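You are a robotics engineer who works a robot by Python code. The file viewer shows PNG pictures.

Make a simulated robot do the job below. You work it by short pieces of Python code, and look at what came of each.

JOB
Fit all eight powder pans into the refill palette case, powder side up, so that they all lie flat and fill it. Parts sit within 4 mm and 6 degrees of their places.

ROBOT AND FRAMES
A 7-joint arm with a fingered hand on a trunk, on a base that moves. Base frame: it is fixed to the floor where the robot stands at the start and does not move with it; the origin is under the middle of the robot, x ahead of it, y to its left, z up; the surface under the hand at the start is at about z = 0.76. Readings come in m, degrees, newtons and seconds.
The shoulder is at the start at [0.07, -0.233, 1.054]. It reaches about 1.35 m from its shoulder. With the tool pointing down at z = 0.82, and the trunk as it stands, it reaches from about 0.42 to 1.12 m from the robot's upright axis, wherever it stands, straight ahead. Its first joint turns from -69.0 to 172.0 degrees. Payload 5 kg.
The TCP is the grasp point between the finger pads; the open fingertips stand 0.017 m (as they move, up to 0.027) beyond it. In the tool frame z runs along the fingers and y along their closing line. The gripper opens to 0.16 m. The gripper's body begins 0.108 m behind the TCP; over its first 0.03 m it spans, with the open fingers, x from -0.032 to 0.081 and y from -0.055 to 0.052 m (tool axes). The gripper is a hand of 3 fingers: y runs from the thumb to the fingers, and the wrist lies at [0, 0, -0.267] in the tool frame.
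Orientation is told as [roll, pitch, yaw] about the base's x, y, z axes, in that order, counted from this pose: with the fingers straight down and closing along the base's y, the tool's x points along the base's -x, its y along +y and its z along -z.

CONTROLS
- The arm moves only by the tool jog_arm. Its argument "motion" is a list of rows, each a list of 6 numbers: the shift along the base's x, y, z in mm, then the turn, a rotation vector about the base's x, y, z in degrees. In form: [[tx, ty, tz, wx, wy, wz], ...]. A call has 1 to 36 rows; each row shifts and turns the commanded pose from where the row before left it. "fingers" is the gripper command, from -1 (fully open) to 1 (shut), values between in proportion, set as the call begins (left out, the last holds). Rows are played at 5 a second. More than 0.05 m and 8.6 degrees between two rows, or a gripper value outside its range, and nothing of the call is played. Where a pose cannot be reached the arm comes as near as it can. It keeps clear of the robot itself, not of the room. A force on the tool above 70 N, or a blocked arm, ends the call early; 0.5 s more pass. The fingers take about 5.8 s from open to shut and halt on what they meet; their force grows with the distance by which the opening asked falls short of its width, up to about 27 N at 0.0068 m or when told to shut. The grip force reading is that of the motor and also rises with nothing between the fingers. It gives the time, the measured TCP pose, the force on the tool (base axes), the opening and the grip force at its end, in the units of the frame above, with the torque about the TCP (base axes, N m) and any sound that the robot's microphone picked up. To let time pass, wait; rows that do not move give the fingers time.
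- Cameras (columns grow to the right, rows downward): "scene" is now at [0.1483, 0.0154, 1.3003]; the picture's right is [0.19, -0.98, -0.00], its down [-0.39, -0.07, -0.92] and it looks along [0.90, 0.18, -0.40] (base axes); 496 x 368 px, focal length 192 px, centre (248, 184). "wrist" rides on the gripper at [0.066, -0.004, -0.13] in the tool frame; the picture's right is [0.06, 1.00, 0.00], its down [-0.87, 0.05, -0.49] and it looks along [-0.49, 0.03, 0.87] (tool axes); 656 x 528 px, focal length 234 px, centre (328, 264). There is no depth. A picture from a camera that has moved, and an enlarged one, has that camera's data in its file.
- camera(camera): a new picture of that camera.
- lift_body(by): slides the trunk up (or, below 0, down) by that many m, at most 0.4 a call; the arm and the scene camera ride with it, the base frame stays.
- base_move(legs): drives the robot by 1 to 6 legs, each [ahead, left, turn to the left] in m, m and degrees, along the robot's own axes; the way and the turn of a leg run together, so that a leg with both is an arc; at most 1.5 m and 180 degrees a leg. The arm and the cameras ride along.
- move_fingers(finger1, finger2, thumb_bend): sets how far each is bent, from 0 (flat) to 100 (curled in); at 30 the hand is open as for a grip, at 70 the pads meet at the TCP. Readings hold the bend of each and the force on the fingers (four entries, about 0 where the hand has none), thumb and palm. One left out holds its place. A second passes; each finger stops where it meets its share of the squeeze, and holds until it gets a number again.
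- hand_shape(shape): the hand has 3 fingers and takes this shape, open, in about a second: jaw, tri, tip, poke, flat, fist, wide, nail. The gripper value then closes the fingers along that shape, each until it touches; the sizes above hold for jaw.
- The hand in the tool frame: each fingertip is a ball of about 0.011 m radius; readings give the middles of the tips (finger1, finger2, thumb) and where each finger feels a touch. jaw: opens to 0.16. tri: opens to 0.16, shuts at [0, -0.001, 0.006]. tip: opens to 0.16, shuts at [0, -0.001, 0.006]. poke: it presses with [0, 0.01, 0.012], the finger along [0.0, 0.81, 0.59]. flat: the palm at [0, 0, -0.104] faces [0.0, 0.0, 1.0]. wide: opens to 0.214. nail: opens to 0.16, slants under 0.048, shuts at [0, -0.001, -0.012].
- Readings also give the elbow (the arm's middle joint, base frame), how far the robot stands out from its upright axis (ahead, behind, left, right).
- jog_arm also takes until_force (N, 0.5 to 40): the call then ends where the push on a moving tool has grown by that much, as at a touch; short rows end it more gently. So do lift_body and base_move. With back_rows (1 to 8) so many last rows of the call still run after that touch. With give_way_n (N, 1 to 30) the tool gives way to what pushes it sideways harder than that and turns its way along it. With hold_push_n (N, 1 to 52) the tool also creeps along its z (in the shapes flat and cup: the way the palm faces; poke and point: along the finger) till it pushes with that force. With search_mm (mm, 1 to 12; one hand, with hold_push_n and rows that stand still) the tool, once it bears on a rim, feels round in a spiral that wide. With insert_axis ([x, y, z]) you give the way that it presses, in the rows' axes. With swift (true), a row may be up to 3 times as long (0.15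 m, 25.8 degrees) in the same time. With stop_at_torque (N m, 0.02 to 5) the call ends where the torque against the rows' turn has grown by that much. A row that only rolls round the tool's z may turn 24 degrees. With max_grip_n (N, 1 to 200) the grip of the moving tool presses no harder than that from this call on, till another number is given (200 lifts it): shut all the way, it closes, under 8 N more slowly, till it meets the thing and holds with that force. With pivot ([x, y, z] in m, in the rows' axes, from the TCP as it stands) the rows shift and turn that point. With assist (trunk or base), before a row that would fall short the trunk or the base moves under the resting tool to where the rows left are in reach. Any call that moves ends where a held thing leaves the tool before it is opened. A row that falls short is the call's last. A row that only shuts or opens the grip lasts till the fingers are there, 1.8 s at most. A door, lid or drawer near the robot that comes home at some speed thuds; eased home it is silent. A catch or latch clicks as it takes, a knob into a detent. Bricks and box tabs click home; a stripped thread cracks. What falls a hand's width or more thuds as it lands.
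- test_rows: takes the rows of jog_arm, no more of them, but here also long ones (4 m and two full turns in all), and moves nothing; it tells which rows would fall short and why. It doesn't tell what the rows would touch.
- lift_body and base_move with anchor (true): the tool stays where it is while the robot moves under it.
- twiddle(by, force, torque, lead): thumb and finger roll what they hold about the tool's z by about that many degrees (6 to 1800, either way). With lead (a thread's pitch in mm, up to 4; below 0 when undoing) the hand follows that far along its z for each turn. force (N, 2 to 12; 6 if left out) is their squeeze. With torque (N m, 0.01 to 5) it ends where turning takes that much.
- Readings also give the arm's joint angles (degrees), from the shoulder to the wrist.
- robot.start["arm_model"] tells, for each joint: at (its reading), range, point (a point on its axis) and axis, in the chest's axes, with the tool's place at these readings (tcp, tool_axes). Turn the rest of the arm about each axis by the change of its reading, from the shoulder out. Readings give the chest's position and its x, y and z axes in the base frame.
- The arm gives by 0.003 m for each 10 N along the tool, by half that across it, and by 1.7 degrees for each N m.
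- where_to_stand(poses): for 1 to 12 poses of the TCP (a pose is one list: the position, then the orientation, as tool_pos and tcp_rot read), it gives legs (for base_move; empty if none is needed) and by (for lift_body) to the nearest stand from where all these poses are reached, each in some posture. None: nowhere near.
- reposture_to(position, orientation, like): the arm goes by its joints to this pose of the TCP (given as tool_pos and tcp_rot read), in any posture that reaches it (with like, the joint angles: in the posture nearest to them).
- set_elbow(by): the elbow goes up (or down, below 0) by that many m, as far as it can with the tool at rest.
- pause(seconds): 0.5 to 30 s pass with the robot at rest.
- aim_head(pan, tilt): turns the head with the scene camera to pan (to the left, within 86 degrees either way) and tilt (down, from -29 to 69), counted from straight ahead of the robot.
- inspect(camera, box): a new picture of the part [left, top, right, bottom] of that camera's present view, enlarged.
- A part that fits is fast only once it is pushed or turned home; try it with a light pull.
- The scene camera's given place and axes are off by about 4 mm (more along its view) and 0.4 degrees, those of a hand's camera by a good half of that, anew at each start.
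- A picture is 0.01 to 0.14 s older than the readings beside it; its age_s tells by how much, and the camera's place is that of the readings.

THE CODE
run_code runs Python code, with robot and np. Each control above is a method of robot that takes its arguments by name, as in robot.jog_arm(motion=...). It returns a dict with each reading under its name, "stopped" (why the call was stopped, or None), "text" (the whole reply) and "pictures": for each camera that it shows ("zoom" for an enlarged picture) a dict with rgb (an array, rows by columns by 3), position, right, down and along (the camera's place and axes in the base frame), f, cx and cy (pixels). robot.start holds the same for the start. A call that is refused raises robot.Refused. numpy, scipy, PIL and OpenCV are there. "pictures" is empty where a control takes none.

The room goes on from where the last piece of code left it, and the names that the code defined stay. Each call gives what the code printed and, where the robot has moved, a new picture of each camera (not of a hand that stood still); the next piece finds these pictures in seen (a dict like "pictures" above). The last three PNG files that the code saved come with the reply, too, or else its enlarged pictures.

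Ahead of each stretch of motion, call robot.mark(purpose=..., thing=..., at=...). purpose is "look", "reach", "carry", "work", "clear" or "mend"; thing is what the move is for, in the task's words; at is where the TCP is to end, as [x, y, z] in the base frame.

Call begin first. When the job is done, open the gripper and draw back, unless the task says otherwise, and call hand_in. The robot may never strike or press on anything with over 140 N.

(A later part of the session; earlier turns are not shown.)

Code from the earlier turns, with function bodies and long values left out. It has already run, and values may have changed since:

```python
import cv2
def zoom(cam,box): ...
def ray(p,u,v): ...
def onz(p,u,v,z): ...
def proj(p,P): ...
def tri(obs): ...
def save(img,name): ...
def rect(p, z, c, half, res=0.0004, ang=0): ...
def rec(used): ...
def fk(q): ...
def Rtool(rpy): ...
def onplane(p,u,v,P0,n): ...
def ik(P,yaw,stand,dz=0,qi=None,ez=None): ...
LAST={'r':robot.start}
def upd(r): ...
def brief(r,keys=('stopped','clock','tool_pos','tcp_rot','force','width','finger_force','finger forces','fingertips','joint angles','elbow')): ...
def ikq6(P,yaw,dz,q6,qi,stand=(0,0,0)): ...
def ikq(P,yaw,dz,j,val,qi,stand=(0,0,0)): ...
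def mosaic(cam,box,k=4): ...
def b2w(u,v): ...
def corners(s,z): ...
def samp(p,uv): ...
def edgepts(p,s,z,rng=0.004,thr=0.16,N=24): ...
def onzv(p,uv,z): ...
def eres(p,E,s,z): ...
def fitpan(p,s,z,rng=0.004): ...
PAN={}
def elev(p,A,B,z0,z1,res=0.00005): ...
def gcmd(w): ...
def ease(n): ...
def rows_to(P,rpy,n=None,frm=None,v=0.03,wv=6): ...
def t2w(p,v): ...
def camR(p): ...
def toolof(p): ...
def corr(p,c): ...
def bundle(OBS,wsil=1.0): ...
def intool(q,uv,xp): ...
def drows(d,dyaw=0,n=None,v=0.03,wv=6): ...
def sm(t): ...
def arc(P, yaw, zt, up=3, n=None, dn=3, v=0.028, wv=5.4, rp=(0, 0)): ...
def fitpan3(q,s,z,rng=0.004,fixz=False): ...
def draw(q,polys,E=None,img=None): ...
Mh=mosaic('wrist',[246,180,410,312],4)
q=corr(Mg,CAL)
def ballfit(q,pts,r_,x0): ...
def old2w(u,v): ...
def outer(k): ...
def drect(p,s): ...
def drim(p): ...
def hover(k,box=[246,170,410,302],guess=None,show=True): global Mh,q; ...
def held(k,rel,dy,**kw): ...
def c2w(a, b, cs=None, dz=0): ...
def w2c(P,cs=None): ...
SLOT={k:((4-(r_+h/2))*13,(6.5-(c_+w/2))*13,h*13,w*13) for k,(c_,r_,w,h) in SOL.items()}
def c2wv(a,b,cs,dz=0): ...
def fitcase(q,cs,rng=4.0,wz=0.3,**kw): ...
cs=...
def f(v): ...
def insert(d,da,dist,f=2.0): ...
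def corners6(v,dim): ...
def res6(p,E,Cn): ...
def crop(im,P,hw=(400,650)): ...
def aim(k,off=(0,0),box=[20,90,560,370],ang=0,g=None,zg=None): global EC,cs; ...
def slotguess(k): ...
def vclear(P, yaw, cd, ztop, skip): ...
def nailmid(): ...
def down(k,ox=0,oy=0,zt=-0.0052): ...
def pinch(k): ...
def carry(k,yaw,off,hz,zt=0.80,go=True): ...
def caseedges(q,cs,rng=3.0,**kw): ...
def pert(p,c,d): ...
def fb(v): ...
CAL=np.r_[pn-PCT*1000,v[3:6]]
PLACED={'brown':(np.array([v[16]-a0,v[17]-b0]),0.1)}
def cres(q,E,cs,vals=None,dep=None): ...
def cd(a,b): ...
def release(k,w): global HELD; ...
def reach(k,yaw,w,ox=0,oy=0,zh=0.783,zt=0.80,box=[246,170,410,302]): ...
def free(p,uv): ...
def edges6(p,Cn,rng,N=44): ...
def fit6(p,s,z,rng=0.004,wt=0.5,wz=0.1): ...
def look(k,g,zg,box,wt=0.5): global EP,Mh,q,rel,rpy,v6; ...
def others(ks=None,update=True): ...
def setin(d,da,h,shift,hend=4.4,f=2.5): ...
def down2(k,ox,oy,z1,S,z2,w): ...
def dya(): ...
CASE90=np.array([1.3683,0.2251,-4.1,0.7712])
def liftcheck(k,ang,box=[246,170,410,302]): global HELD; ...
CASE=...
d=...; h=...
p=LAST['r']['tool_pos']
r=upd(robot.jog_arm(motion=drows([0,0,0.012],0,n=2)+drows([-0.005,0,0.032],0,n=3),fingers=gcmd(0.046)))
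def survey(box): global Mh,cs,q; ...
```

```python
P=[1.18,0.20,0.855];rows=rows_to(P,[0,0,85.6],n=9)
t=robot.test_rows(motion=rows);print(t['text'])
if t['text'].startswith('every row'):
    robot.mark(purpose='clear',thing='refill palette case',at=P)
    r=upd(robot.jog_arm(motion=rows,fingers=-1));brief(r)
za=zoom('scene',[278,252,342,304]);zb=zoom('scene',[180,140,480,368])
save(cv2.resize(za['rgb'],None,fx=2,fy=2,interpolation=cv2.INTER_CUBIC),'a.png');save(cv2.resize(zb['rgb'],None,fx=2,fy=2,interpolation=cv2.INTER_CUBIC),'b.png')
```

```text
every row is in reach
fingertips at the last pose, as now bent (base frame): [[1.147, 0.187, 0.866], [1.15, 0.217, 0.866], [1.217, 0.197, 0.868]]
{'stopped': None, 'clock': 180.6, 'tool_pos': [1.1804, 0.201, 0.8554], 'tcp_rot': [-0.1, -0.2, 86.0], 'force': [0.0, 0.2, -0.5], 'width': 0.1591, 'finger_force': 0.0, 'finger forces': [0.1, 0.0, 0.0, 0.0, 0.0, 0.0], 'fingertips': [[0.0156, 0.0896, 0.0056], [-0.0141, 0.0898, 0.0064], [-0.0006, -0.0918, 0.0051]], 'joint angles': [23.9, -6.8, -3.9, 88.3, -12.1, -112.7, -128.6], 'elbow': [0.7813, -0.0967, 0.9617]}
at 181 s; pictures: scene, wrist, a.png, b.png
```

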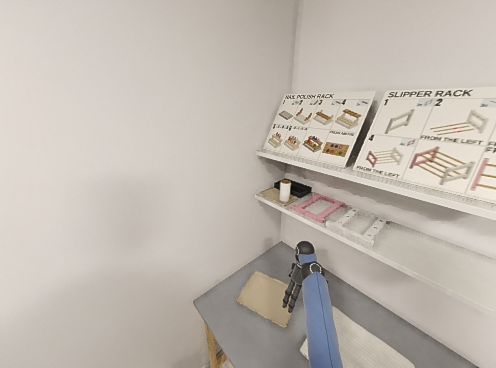

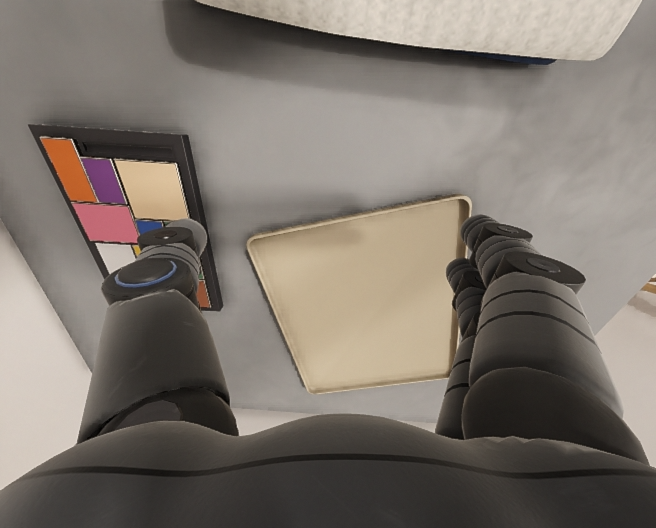

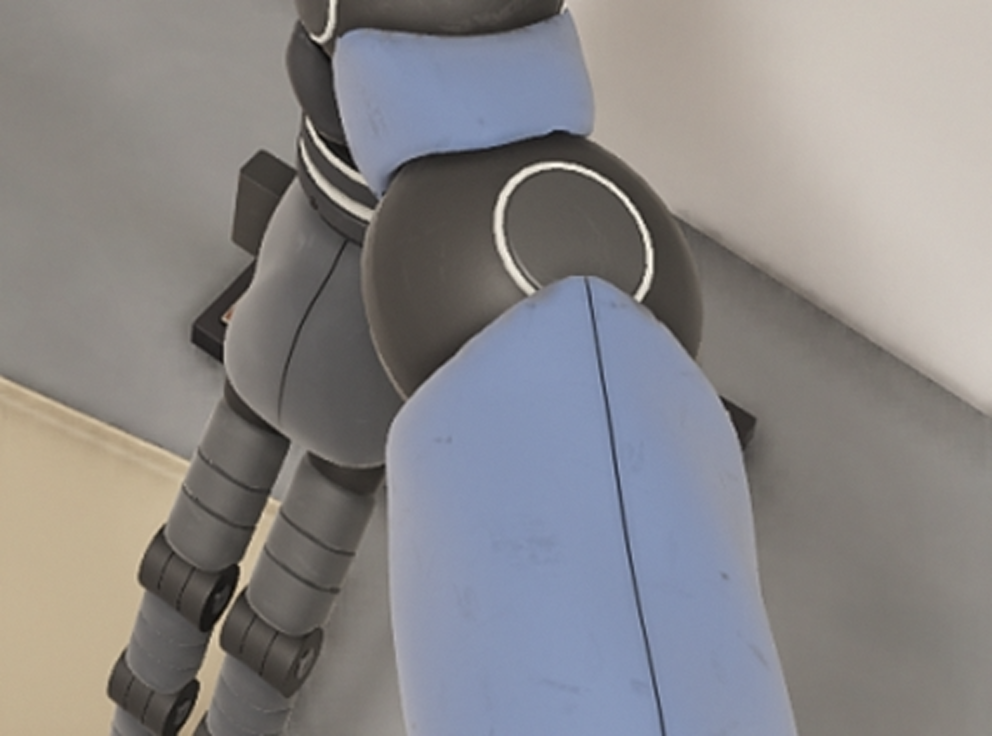

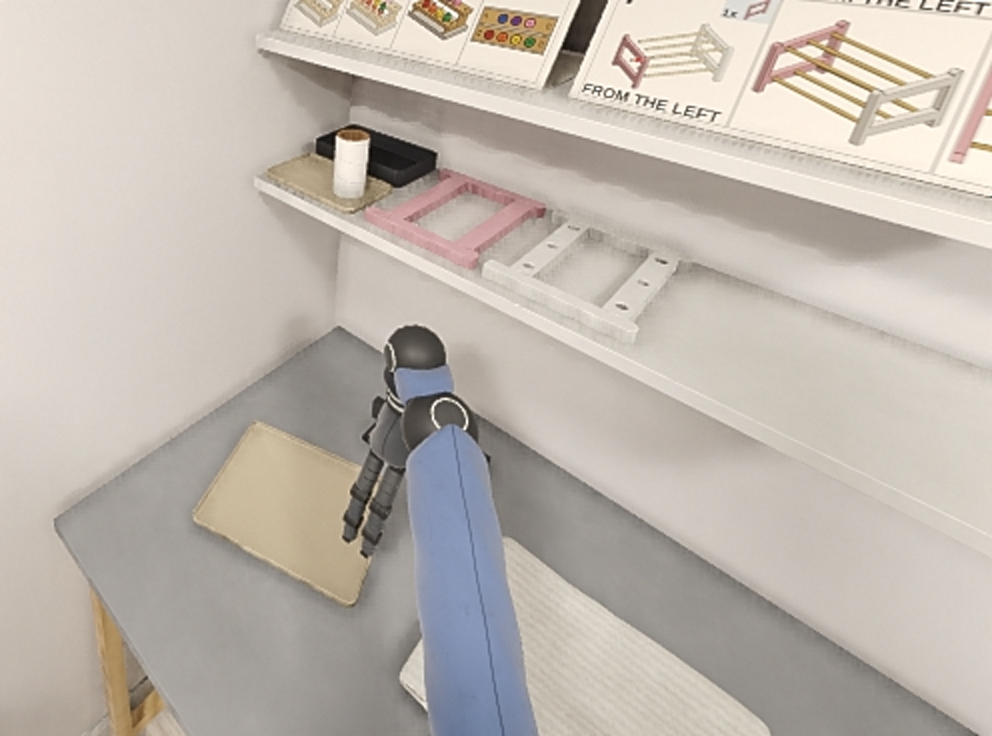

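Request:
hand_in()

```text
Handed in.
```

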